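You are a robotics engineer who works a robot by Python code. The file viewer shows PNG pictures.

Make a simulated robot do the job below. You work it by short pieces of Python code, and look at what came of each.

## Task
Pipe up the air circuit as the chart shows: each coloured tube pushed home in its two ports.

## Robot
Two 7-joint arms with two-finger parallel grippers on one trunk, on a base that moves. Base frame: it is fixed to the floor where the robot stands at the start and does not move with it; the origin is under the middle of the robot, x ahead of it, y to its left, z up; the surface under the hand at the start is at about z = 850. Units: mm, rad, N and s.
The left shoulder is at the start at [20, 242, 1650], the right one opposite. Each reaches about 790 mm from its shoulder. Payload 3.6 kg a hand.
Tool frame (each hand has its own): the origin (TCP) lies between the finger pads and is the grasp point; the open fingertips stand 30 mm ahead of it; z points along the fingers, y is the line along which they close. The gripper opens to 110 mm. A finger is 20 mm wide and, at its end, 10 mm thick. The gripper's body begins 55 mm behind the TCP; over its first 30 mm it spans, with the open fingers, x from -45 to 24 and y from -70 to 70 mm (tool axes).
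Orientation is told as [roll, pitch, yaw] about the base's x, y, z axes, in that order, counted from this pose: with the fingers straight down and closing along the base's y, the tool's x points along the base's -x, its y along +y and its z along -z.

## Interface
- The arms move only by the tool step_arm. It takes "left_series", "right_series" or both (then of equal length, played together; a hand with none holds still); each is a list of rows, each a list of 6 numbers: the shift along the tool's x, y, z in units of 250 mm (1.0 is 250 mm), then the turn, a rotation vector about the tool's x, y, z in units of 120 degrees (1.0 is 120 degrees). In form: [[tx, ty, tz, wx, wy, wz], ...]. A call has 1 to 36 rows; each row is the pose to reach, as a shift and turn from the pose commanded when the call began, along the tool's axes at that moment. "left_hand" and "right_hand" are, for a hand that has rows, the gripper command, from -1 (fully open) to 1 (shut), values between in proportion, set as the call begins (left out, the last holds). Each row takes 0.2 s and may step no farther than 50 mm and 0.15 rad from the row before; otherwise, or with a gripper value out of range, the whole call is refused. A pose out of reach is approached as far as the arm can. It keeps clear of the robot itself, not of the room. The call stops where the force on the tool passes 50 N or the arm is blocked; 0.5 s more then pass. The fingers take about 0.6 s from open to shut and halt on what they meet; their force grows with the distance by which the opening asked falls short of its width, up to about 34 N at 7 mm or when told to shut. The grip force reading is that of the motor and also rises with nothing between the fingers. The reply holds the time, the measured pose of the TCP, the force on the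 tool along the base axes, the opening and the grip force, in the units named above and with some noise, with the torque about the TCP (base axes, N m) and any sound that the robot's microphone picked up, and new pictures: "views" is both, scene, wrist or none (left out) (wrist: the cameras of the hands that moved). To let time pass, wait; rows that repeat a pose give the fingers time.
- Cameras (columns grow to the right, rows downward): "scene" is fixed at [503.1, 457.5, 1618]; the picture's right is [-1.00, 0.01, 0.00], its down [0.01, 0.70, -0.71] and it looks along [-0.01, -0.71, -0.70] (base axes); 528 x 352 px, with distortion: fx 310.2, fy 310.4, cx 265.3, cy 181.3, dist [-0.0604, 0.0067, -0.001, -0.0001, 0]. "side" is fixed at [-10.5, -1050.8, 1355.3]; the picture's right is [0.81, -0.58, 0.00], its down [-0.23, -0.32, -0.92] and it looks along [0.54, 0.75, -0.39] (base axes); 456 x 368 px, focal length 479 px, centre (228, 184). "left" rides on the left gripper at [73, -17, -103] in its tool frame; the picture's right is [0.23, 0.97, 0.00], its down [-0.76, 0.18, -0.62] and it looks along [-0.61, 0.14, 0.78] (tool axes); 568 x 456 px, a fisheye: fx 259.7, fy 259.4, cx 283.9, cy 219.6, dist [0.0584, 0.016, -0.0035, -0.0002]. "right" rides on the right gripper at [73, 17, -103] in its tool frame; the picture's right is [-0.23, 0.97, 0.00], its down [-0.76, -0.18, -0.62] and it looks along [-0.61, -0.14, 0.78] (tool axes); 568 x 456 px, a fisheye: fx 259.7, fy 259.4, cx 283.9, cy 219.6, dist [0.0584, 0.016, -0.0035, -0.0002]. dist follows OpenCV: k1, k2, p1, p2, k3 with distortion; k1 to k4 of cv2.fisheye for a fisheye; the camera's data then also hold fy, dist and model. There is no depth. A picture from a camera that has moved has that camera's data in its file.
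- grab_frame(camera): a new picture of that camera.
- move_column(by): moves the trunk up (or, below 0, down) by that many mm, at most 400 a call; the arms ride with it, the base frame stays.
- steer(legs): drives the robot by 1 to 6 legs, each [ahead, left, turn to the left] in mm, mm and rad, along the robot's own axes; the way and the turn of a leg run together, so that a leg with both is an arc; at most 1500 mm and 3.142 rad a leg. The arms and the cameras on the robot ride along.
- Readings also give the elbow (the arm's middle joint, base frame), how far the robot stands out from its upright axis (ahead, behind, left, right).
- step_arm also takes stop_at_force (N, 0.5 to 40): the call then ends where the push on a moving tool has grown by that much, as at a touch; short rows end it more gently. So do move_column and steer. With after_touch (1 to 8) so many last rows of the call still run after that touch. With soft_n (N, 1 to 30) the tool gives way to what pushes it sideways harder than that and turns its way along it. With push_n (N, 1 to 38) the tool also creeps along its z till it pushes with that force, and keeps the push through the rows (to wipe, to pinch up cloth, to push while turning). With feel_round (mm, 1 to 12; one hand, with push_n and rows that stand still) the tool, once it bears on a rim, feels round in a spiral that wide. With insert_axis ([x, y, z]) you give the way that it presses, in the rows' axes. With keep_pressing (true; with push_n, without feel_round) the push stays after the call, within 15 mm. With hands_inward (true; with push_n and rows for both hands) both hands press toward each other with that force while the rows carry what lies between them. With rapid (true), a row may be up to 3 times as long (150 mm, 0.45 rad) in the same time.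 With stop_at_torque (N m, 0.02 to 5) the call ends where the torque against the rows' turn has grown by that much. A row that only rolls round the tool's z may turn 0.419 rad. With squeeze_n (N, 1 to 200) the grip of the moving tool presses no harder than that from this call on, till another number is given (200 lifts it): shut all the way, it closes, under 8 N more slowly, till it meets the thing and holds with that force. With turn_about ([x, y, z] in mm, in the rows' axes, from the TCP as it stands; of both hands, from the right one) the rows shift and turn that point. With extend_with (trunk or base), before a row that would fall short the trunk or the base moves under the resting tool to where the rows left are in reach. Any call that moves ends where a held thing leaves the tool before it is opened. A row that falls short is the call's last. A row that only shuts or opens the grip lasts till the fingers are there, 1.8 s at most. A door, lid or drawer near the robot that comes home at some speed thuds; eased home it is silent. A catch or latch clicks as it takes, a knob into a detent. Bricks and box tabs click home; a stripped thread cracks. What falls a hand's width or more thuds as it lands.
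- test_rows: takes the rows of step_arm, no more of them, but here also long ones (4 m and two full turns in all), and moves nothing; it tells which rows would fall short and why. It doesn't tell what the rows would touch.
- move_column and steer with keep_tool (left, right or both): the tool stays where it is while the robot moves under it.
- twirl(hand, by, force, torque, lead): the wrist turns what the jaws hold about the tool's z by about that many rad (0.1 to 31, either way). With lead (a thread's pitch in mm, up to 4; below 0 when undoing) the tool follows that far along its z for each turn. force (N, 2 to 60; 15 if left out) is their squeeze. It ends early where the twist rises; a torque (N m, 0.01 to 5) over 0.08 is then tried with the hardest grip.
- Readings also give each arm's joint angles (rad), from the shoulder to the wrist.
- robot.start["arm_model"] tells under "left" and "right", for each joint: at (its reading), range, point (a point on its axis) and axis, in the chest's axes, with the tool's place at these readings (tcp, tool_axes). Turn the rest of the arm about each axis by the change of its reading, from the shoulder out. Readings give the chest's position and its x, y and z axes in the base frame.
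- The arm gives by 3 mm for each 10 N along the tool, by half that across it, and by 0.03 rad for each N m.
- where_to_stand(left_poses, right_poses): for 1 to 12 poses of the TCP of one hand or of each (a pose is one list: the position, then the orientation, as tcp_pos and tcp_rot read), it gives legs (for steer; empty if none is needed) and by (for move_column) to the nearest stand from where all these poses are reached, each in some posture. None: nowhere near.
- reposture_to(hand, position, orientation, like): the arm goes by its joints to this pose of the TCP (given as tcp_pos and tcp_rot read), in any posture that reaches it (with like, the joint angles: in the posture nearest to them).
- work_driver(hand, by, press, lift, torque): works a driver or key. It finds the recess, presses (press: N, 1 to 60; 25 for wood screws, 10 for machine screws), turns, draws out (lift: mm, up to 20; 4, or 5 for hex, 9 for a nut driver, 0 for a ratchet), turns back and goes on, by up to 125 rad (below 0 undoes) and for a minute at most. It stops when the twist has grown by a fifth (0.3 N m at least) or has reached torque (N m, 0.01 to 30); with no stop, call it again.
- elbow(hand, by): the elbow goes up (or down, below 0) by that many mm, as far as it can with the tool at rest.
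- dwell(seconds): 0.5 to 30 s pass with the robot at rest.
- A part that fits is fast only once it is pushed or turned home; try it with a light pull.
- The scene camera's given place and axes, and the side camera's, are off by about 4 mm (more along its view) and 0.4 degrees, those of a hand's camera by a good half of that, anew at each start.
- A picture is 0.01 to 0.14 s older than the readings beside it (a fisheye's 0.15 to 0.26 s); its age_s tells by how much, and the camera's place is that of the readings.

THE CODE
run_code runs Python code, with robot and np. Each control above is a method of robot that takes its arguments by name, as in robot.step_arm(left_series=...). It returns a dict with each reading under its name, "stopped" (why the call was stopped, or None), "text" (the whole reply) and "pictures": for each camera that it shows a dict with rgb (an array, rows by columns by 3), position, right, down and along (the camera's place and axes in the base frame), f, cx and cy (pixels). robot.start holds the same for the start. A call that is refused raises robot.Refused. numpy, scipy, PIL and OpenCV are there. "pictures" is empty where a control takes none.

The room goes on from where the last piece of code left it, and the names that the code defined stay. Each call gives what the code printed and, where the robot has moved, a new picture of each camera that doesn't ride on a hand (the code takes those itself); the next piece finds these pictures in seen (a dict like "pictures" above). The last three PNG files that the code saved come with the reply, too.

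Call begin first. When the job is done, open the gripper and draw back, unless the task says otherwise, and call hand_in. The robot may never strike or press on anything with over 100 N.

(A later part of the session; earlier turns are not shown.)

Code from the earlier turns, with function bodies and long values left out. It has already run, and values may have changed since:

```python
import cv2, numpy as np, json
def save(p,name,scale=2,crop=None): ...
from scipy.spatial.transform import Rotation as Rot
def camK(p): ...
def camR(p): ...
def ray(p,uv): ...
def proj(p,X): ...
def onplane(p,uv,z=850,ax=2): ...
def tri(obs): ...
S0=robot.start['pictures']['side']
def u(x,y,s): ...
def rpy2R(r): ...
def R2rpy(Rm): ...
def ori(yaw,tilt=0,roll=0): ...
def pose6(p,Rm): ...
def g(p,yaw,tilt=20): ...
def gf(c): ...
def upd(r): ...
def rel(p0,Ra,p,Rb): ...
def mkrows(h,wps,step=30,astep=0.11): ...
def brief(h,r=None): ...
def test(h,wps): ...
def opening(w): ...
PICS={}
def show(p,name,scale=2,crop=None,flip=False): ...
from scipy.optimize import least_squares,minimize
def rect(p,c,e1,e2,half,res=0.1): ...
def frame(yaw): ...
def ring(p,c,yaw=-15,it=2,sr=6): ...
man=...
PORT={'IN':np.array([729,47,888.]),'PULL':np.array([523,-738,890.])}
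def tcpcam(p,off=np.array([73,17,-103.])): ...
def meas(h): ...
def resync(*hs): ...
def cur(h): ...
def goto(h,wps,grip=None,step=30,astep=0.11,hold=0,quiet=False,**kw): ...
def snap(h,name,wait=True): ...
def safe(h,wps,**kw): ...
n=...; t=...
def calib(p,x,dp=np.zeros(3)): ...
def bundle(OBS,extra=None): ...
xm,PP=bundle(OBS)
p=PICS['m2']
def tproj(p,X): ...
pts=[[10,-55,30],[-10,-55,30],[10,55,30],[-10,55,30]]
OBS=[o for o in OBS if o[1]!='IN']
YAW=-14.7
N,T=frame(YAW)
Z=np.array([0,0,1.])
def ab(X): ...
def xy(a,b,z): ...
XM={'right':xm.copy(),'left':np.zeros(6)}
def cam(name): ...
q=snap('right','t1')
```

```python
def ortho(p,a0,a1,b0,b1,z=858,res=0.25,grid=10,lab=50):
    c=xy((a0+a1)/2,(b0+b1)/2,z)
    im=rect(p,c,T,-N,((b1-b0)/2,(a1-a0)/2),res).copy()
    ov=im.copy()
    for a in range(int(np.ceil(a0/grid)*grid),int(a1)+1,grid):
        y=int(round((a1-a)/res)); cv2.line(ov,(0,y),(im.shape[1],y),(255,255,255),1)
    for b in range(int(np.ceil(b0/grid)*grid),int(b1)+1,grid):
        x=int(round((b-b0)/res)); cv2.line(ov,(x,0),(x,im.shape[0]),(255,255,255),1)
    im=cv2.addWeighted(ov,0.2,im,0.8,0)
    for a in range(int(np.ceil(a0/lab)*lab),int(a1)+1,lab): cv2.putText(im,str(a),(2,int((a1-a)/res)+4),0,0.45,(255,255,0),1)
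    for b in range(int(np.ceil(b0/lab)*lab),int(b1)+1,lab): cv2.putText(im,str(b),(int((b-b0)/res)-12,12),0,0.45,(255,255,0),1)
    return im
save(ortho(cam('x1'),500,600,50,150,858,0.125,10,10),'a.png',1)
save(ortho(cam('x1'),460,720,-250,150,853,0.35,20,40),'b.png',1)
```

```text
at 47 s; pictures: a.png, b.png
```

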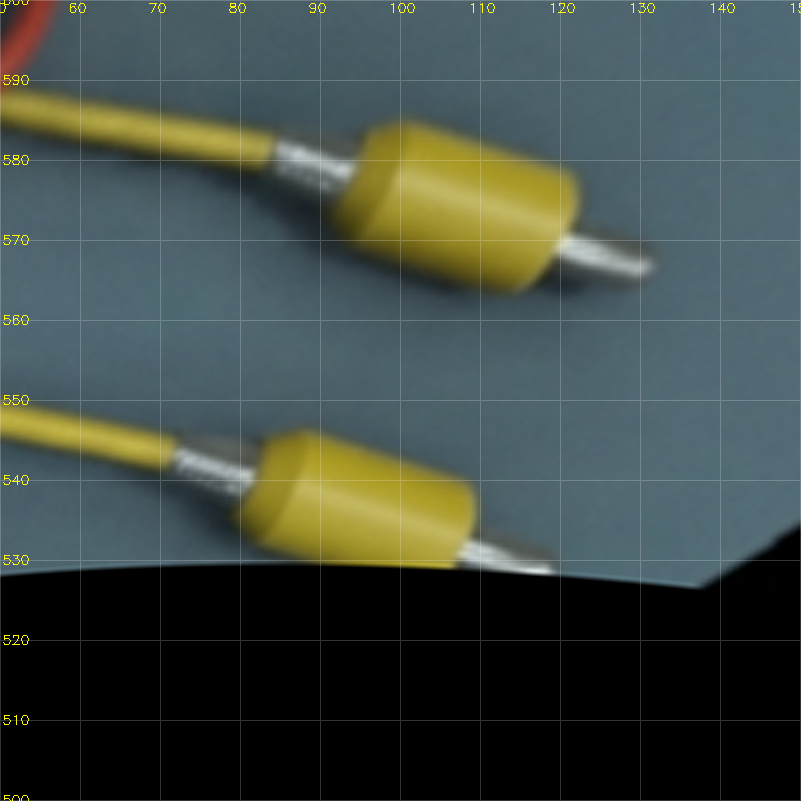

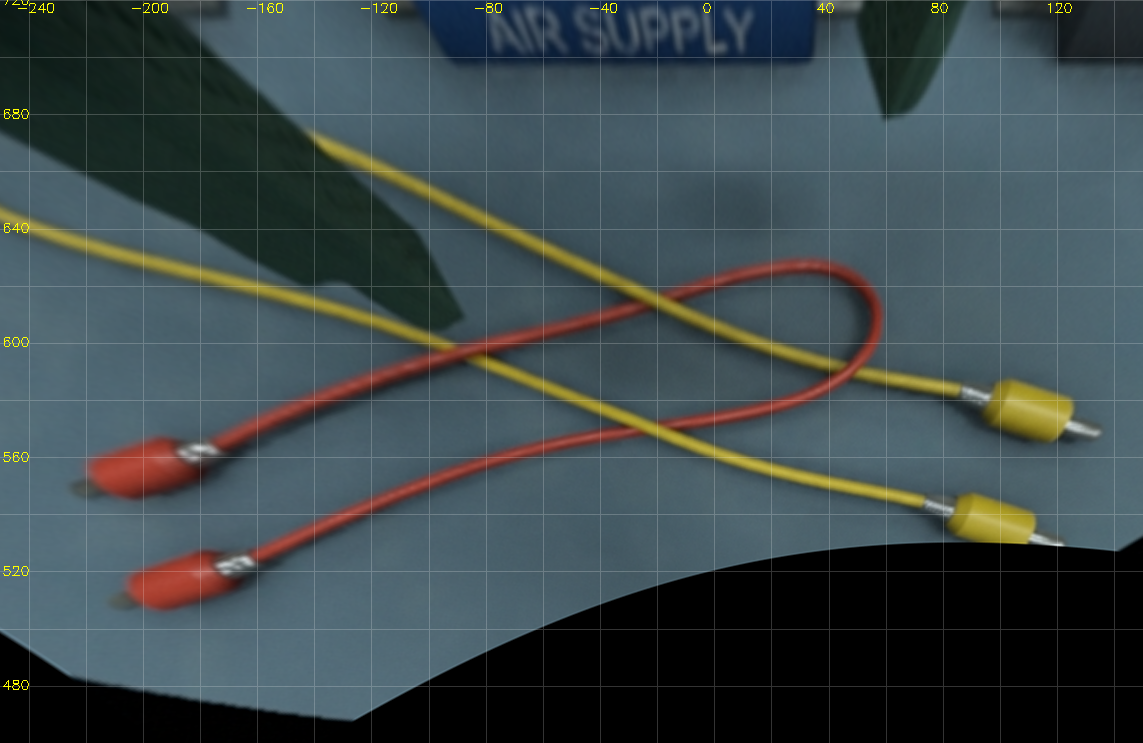

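```python
safe('right',[(xy(590,200,970),ori(YAW,10)),(xy(610,56,925),ori(YAW,0))],grip=opening(24))
q=snap('right','k1'); save(q,'a.png')
save(ortho(cam('k1'),560,660,0,120,855,0.15,10,10),'b.png',1)
print(ab(q['tcp']))
```

```text
right t 49.6 pos [ 573.8 -209.   927.9] rpy [  0.1   0.2 -14.5] F [0.7, 1.2, 1.3] T [0.0, 0.03, 0.0] w 24.4 g 0.1 elb [297.7, -290.3, 1154.7] stopped None
   >> right joints allow a turn about the tool's z of: [1.92, -4.189]
   err [-0.88  0.01  1.16] [0.1  0.15 0.2 ]
[608.72  57.21 926.29]
at 50 s; pictures: scene, side, a.png, b.png
```

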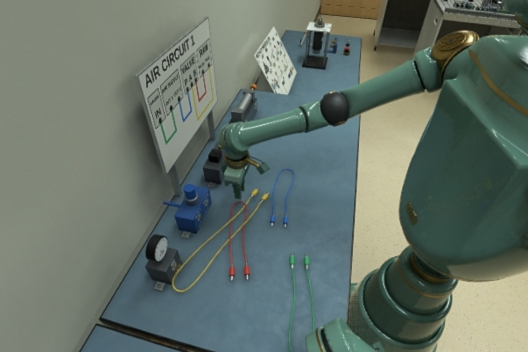

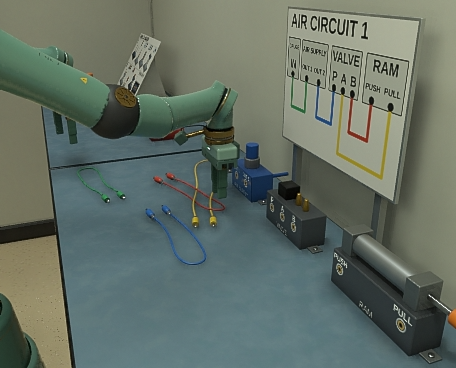

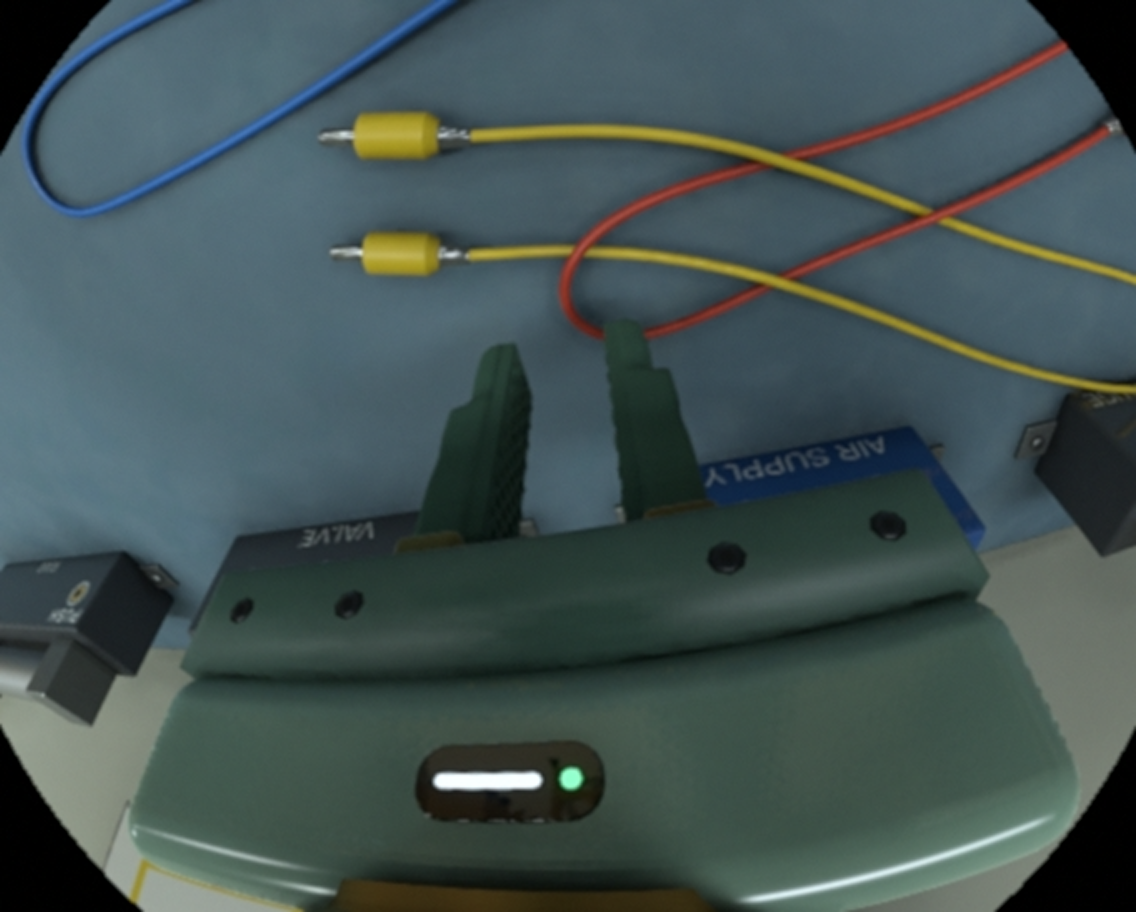

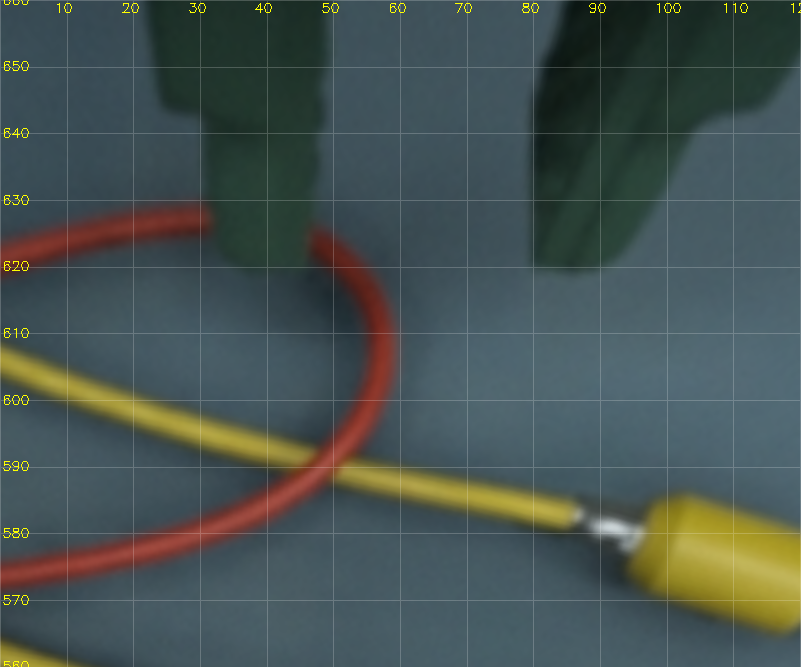

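```python
def grip(h,w=None,sq=None,n=1):
    a={h+'_series':[[0.]*6]*n,h+'_hand':1.0 if w is None else opening(w)}
    if sq: a['squeeze_n']=sq
    r=upd(robot.step_arm(**a)); brief(h,r); return r
safe('right',[(xy(609.5,55.5,895),ori(YAW,0))],grip=opening(20))
r=goto('right',[(xy(609.5,55.5,880.5),ori(YAW,0))],step=2,stop_at_force=4)
q=snap('right','k2'); save(q,'a.png'); print(ab(q['tcp']))
```

```text
right t 51.0 pos [ 573.6 -208.   897. ] rpy [  0.1   0.1 -14.5] F [0.4, 0.6, -0.5] T [0.01, -0.01, 0.0] w 19.9 g 0.0 elb [296.9, -277.1, 1151.1] stopped None
   >> right joints allow a turn about the tool's z of: [1.92, -4.014]
   err [-1.69 -0.26  2.19] [0.13 0.03 0.2 ]
right t 53.1 pos [ 575.6 -209.4  882.2] rpy [  0.1   0.1 -14.6] F [0.1, -0.2, 0.1] T [0.0, -0.01, -0.01] w 19.9 g 0.1 elb [301.0, -265.0, 1157.7] stopped None
   >> right joints allow a turn about the tool's z of: [2.094, -4.014]
   err [-1.26 -0.09  1.49] [0.13 0.03 0.09]
[608.43  55.74 882.09]
at 54 s; pictures: scene, side, a.png
```

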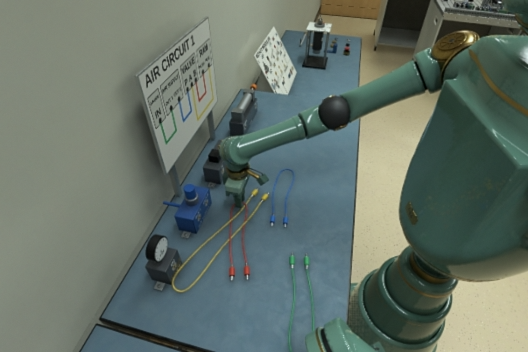

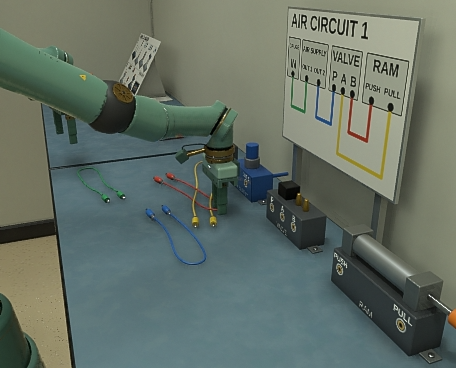

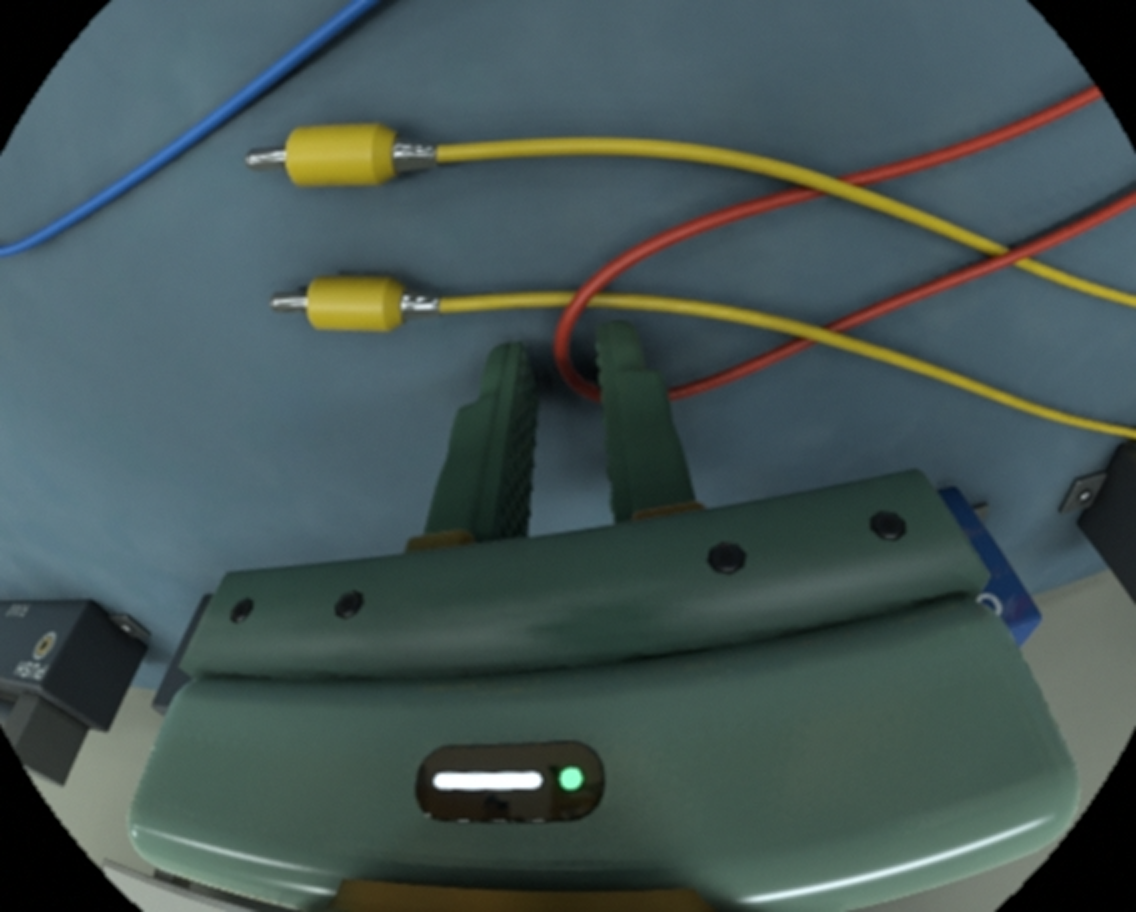

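```python
r=goto('right',[(xy(609.5,55.5,877),ori(YAW,0))],step=1,stop_at_force=3)
p0,R_=cur('right'); goto('right',[(p0+[0,0,0.8],R_)])
grip('right',sq=15)
p0,R_=cur('right'); goto('right',[(p0+[0,0,60],R_)],step=8)
q=snap('right','k3'); save(q,'a.png'); print(ab(q['tcp']))
```

```text
right t 55.1 pos [ 575.2 -208.6  879.9] rpy [  0.1   0.1 -14.6] F [-1.5, 0.2, 2.2] T [-0.06, 0.06, -0.02] w 19.9 g 0.1 elb [304.2, -262.5, 1158.2] stopped stopped in row 4 (right hand): the force on the tool changed by as much as was asked; the commanded pose now lies on the row's line, as far along as the tool got
   >> right joints allow a turn about the tool's z of: [2.094, -4.014]
   >> stopped in row 4 (right hand): the force on the tool changed by as much as was asked; the commanded pose now lies on the row's line, as far along as the tool got
   resync [ 574.98 -208.34  878.91]
right t 55.4 pos [ 574.4 -209.1  880.3] rpy [  0.1   0.1 -14.6] F [-0.2, -0.1, -0.1] T [-0.03, -0.01, 0.01] w 19.9 g 0.0 elb [304.1, -266.0, 1156.2] stopped None
   >> right joints allow a turn about the tool's z of: [2.094, -4.014]
   err [-0.1 -0.9 -1. ] [0. 0. 0.]
right t 57.3 pos [ 574.5 -208.   880.3] rpy [  0.1   0.2 -14.5] F [0.4, -0.4, 0.1] T [0.04, 0.03, 0.0] w 3.6 g 15.7 elb [303.4, -264.9, 1158.2] stopped None
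   >> right joints allow a turn about the tool's z of: [2.094, -4.014]
right t 59.5 pos [ 576.1 -209.5  941.7] rpy [  0.1   0.2 -14.6] F [-0.1, -0.2, 0.2] T [0.0, 0.0, -0.04] w 3.6 g 15.0 elb [294.8, -293.6, 1154.4] stopped None
   >> right joints allow a turn about the tool's z of: [1.745, -4.189]
   err [ 0.3  -1.92  1.08] [0.04 0.17 0.  ]
[609.91  57.15 940.76]
at 60 s; pictures: scene, side, a.png
```

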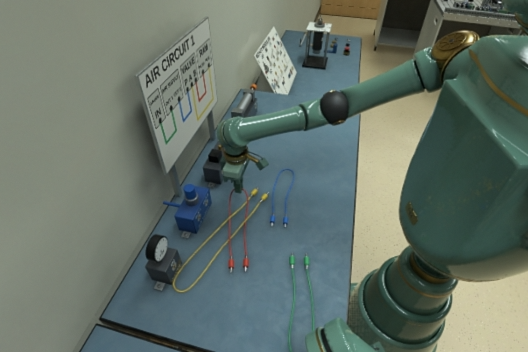

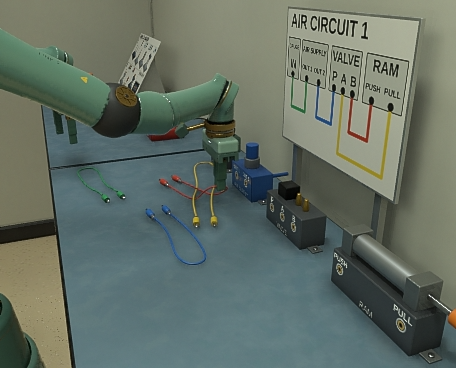

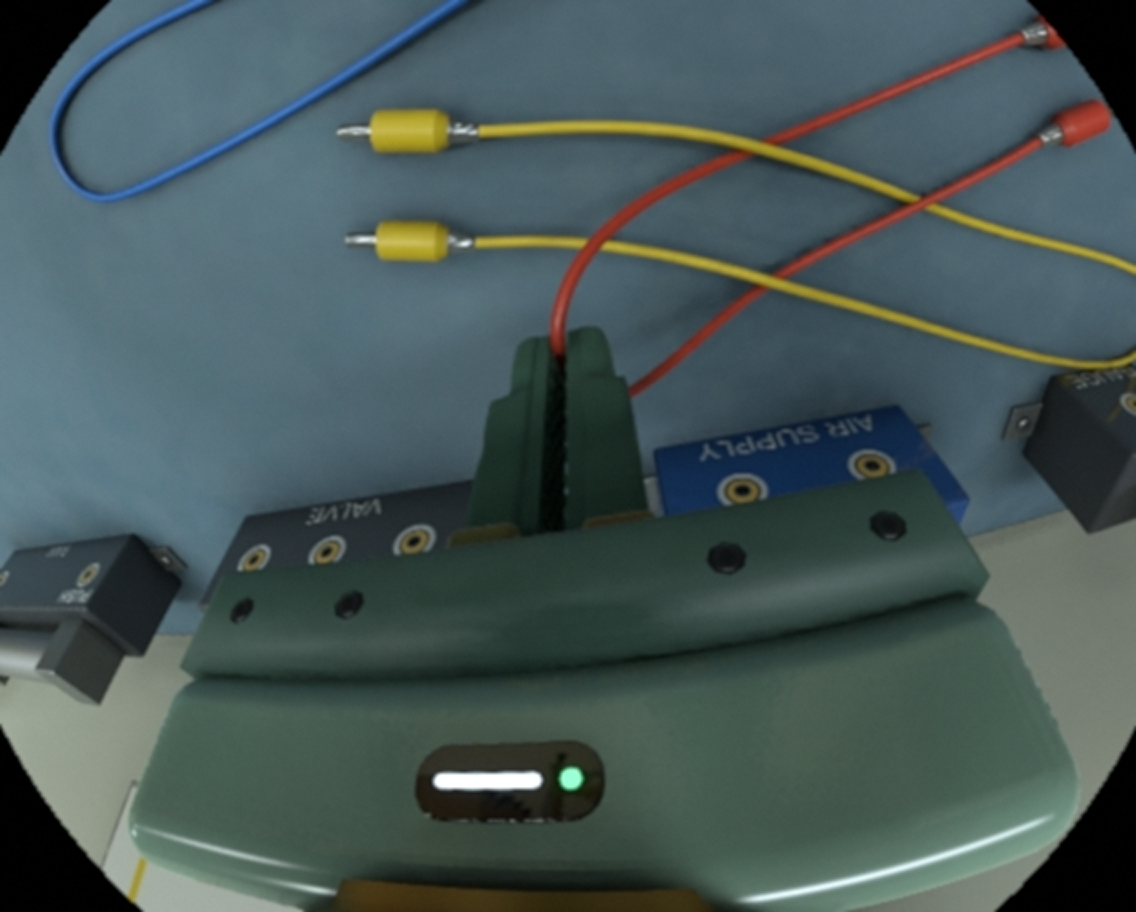

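```python
safe('right',[(xy(600,50,1060),ori(YAW,10))],step=8)
q=snap('right','k4'); save(q,'a.png'); print(ab(q['tcp']))
save(gf('side'),'b.png',4,(120,100,300,260))
```

```text
right t 63.6 pos [ 568.4 -201.2 1062.6] rpy [  0.2  -9.9 -14.6] F [-0.5, -0.1, -0.7] T [-0.02, -0.02, -0.01] w 3.6 g 15.7 elb [297.6, -330.4, 1167.5] stopped None
   >> right joints allow a turn about the tool's z of: [1.396, -4.538]
   err [ 0.61 -0.96  2.75] [0.19 0.04 0.18]
[ 600.85   51.08 1062.39]
at 65 s; pictures: scene, side, a.png, b.png
```

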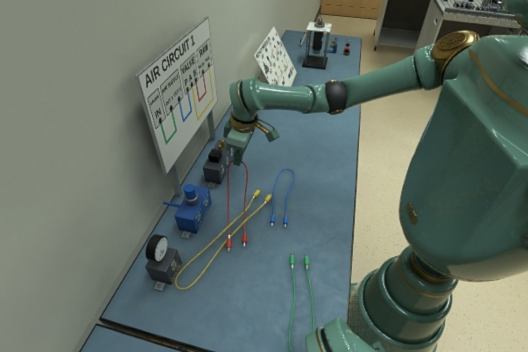

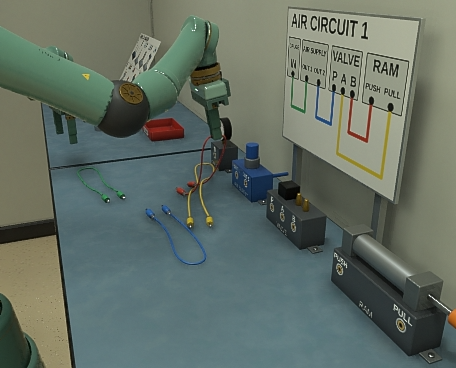

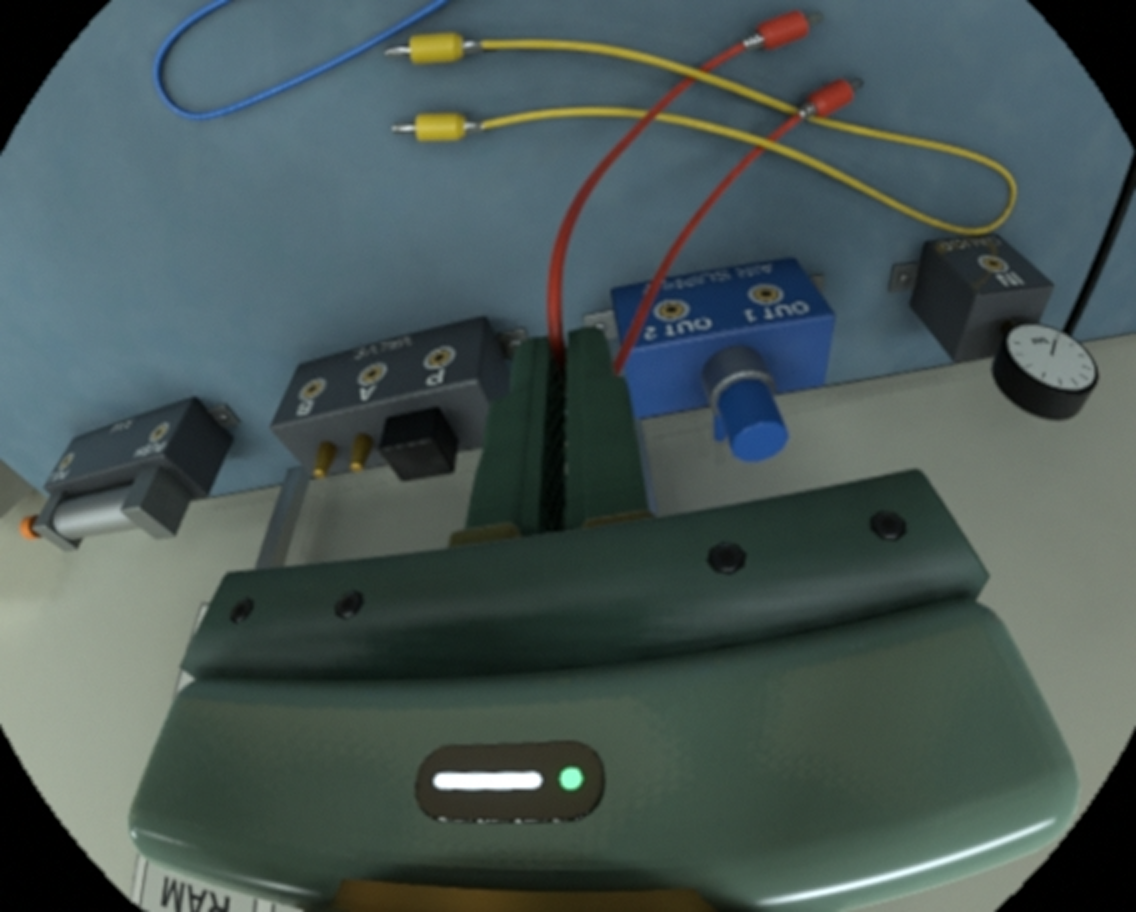

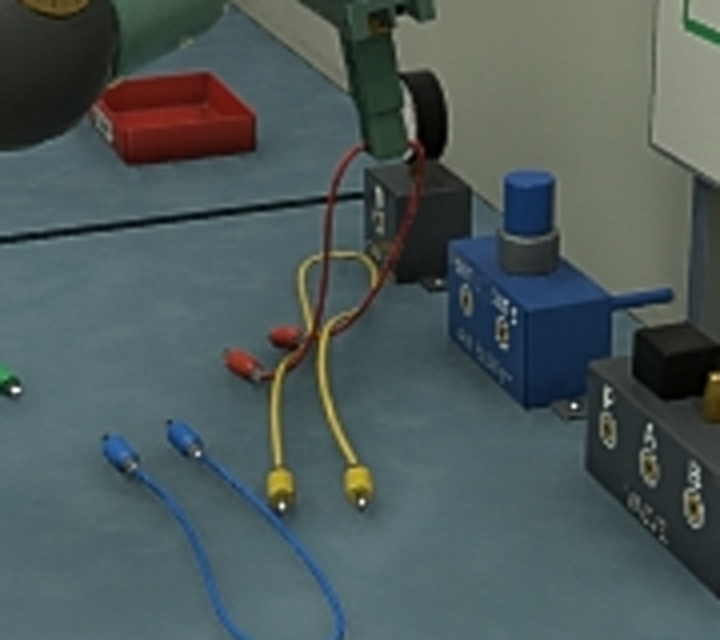

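```python
safe('right',[(xy(595,20,1190),ori(YAW,20))],step=6)
q=snap('right','k5'); save(q,'a.png'); print(ab(q['tcp']))
save(gf('side'),'b.png',4,(120,80,300,260))
```

```text
right t 73.1 pos [ 571.4 -170.  1192.1] rpy [  0.1 -19.7 -14.7] F [-0.7, 0.1, -0.5] T [0.0, -0.01, 0.04] w 3.6 g 15.3 elb [328.3, -336.9, 1241.6] stopped None
   >> right joints allow a turn about the tool's z of: [1.047, -5.061]
   err [ 0.5  -0.22  2.62] [0.18 0.25 0.07]
[ 595.85   19.52 1192.58]
at 74 s; pictures: scene, side, a.png, b.png
```

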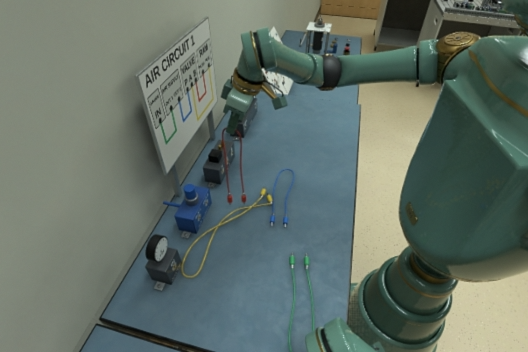

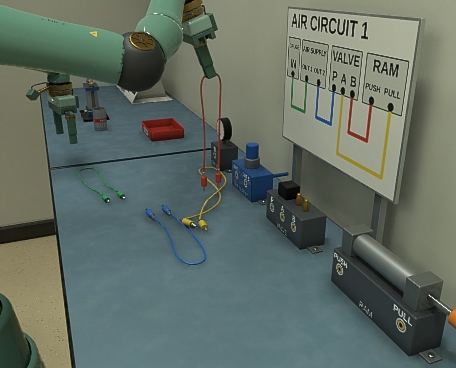

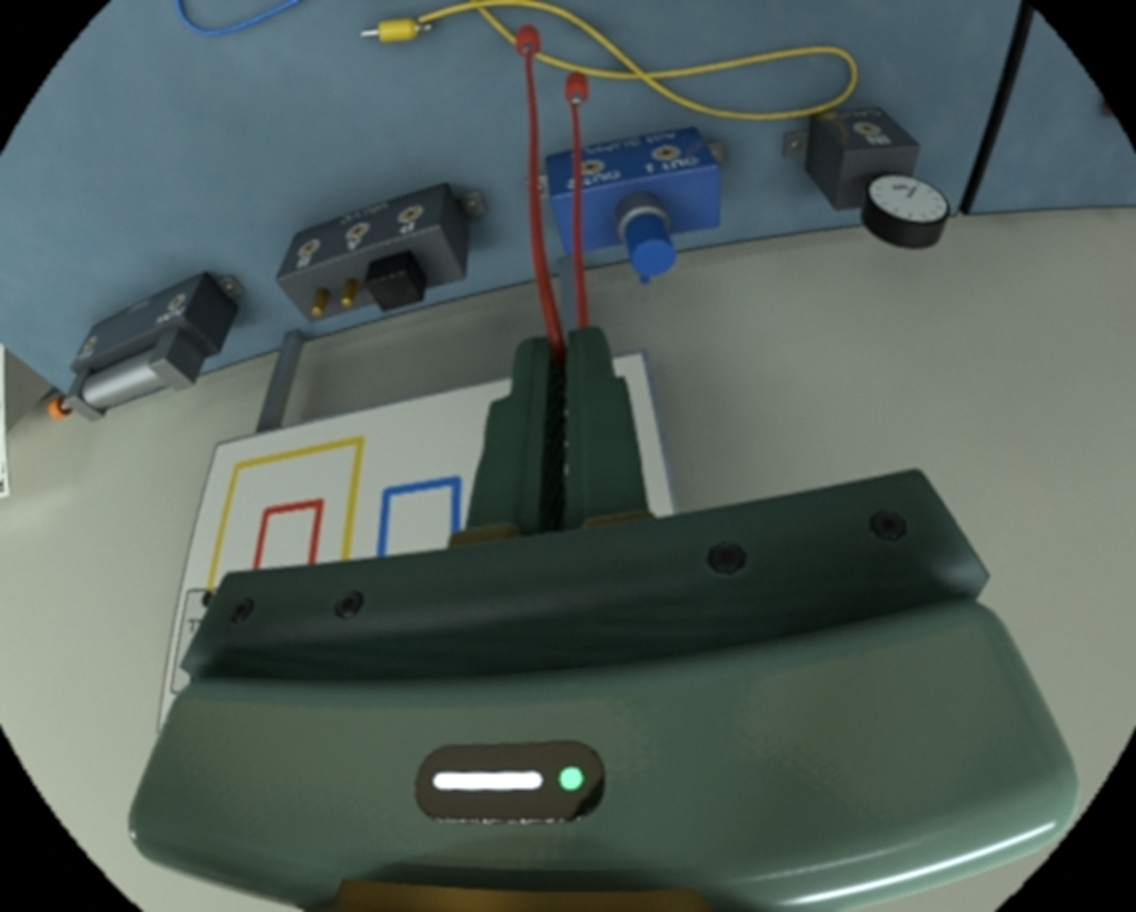

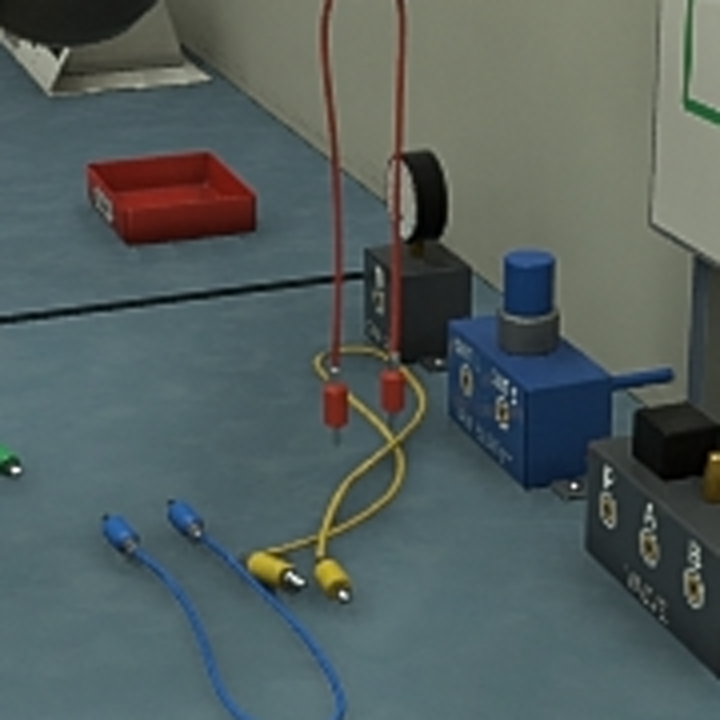

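```python
w=[(xy(590,200,1200),ori(25,10)),(xy(615,345,1185),ori(75,0))]
print(test('right',w+[(xy(615,345,1155),ori(75,0)),(xy(345,345,885),ori(75,0))]))
safe('right',w,step=12,astep=0.06)
upd(robot.dwell(seconds=2))
save(gf('side'),'b.png',3,(100,0,456,368))
```

```text
every row is in reach
right t 82.2 pos [ 506.5 -489.9 1188.7] rpy [ 0.  -0.1 74.8] F [0.1, 0.0, -0.3] T [0.0, -0.03, -0.01] w 3.5 g 14.8 elb [235.7, -482.9, 1281.2] stopped None
   >> right joints allow a turn about the tool's z of: [3.491, -2.967]
   err [-0.48 -0.53  1.97] [ 0.06 -0.01 -0.17]
at 84 s; pictures: scene, side, b.png
```

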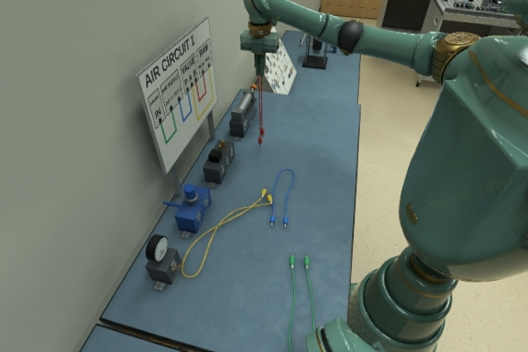

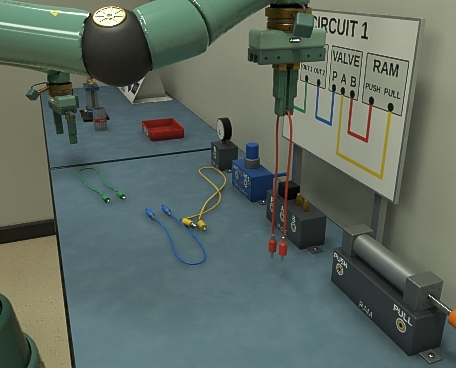

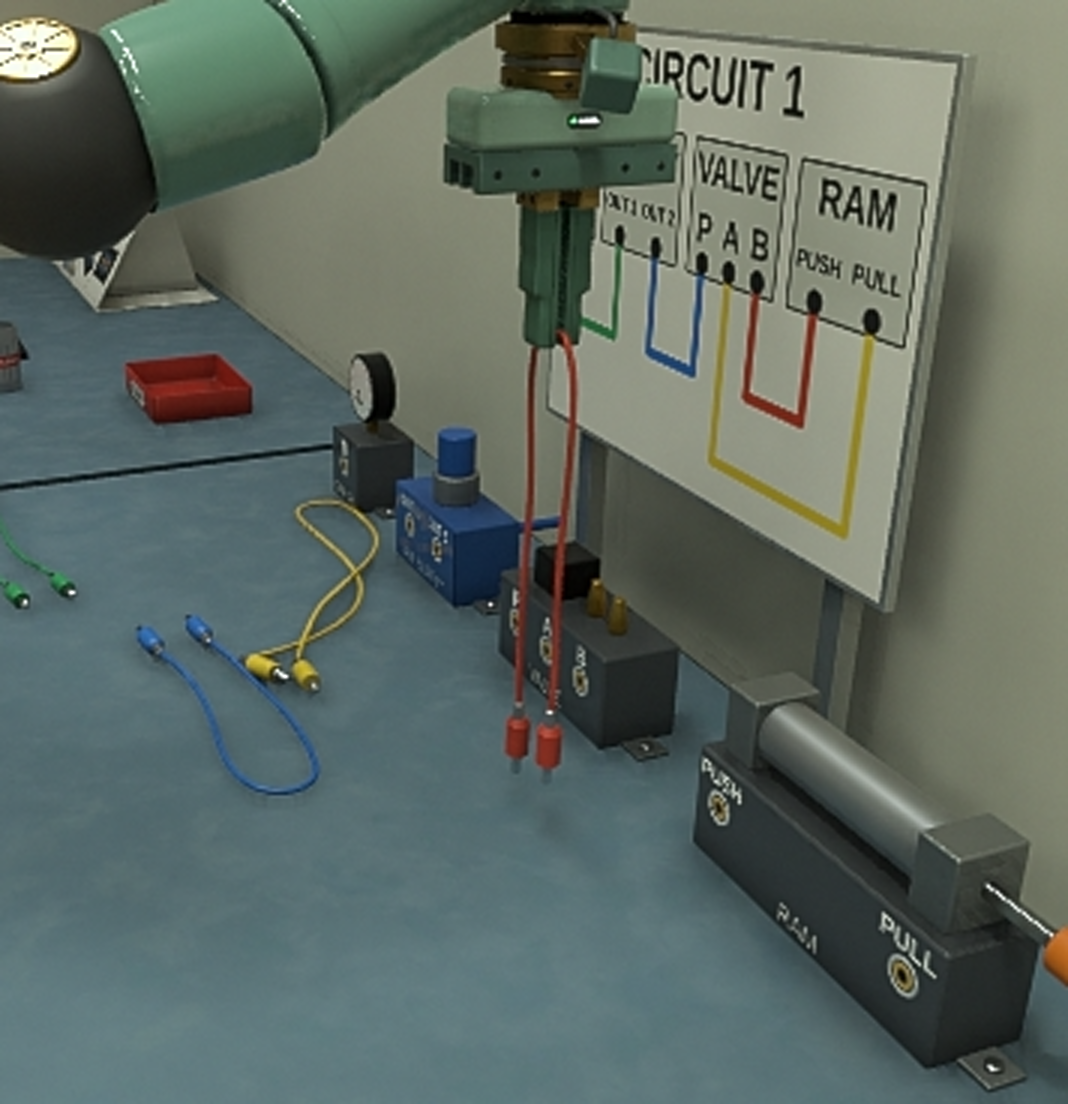

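```python
d=ray(S0,(282,260)); X=S0['position']+d*(615-N@S0['position'])/(N@d); print(ab(X))
Rl=ori(75,0)
safe('right',[(xy(612,345,1162),Rl),(xy(575,345,1145),Rl),(xy(480,345,1060),Rl)],step=7)
safe('right',[(xy(390,345,950),Rl),(xy(345,345,888),Rl)],step=7)
q=snap('right','k6'); save(q,'a.png')
```

```text
[615.   354.75 890.67]
right t 90.9 pos [ 377.5 -457.8 1061.7] rpy [ 0.1  0.  75.2] F [-0.3, 0.5, -1.1] T [-0.02, -0.02, -0.02] w 3.4 g 15.4 elb [102.3, -545.2, 1270.0] stopped None
   >> right joints allow a turn about the tool's z of: [3.316, -2.793]
   err [ 1.27 -1.94  1.48] [0.01 0.06 0.17]
right t 97.9 pos [ 246.2 -421.2  889.8] rpy [ 0.1  0.  75.2] F [-0.2, -0.1, -0.3] T [-0.01, 0.0, -0.04] w 3.4 g 14.9 elb [63.4, -549.9, 1267.9] stopped None
   >> right joints allow a turn about the tool's z of: [3.316, -2.618]
   err [ 0.86 -1.3   1.38] [0.01 0.06 0.17]
at 98 s; pictures: scene, side, a.png
```

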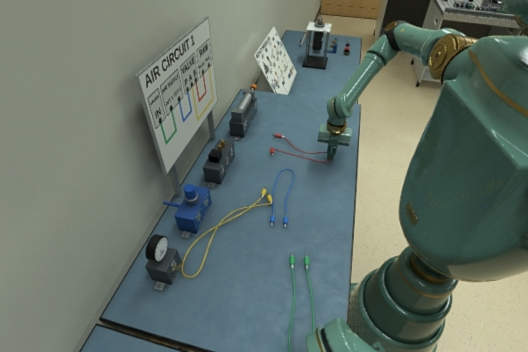

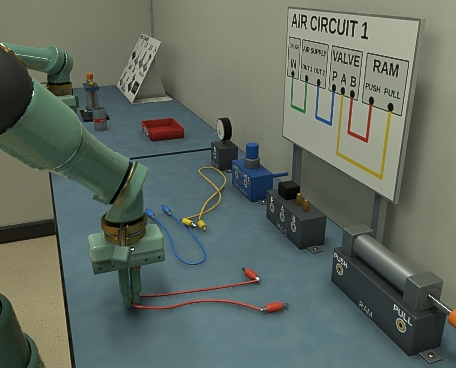

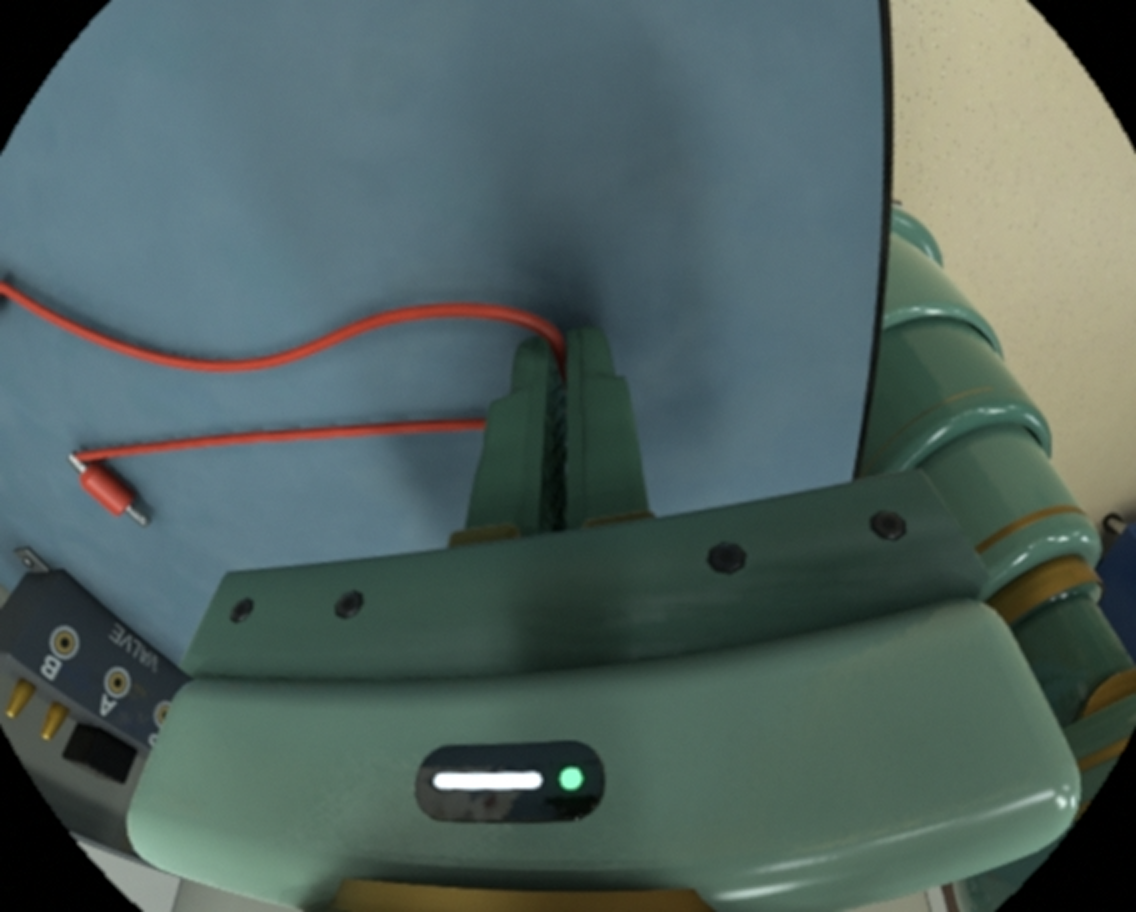

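```python
safe('right',[(xy(300,345,886),Rl)],step=5)
grip('right',20,200,2)
safe('right',[(xy(300,345,950),Rl)],step=15)
safe('right',[(xy(420,370,970),ori(30,10)),(xy(560,370,940),ori(YAW,15))],grip=opening(34))
q=snap('right','r1'); save(q,'a.png')
save(ortho(cam('r1'),500,660,280,460,858,0.18,10,20),'b.png',1)
```

```text
right t 100.7 pos [ 202.8 -410.8  885.9] rpy [ 0.1  0.  75.3] F [0.2, -0.5, -0.6] T [0.01, 0.03, -0.02] w 3.4 g 15.2 elb [56.0, -552.6, 1283.5] stopped None
   >> right joints allow a turn about the tool's z of: [3.142, -2.793]
   err [-0.85 -1.85  0.08] [0.01 0.06 0.29]
right t 101.6 pos [ 203.2 -410.8  885.6] rpy [ 0.1  0.  75.2] F [0.8, -0.1, -0.7] T [-0.02, 0.03, 0.0] w 20.4 g 0.1 elb [56.0, -552.6, 1283.5] stopped None
   >> right joints allow a turn about the tool's z of: [3.142, -2.793]
right t 103.2 pos [ 205.2 -410.1  950.7] rpy [ 0.1  0.  75.3] F [0.3, -0.3, -0.6] T [0.01, -0.01, 0.01] w 20.4 g 0.0 elb [56.6, -553.8, 1341.8] stopped None
   >> right joints allow a turn about the tool's z of: [3.142, -2.793]
   err [ 1.55 -1.85  0.18] [0.01 0.06 0.29]
right t 106.8 pos [ 449.5 -500.8  941.6] rpy [  0.1 -14.9 -14.5] F [0.2, 0.2, -0.1] T [0.03, 0.03, 0.0] w 34.3 g 0.0 elb [127.7, -521.9, 1206.3] stopped None
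   >> right joints allow a turn about the tool's z of: [2.094, -3.84]
   err [ 1.16 -1.15  2.8 ] [0.13 0.07 0.23]
at 107 s; pictures: scene, side, a.png, b.png
```

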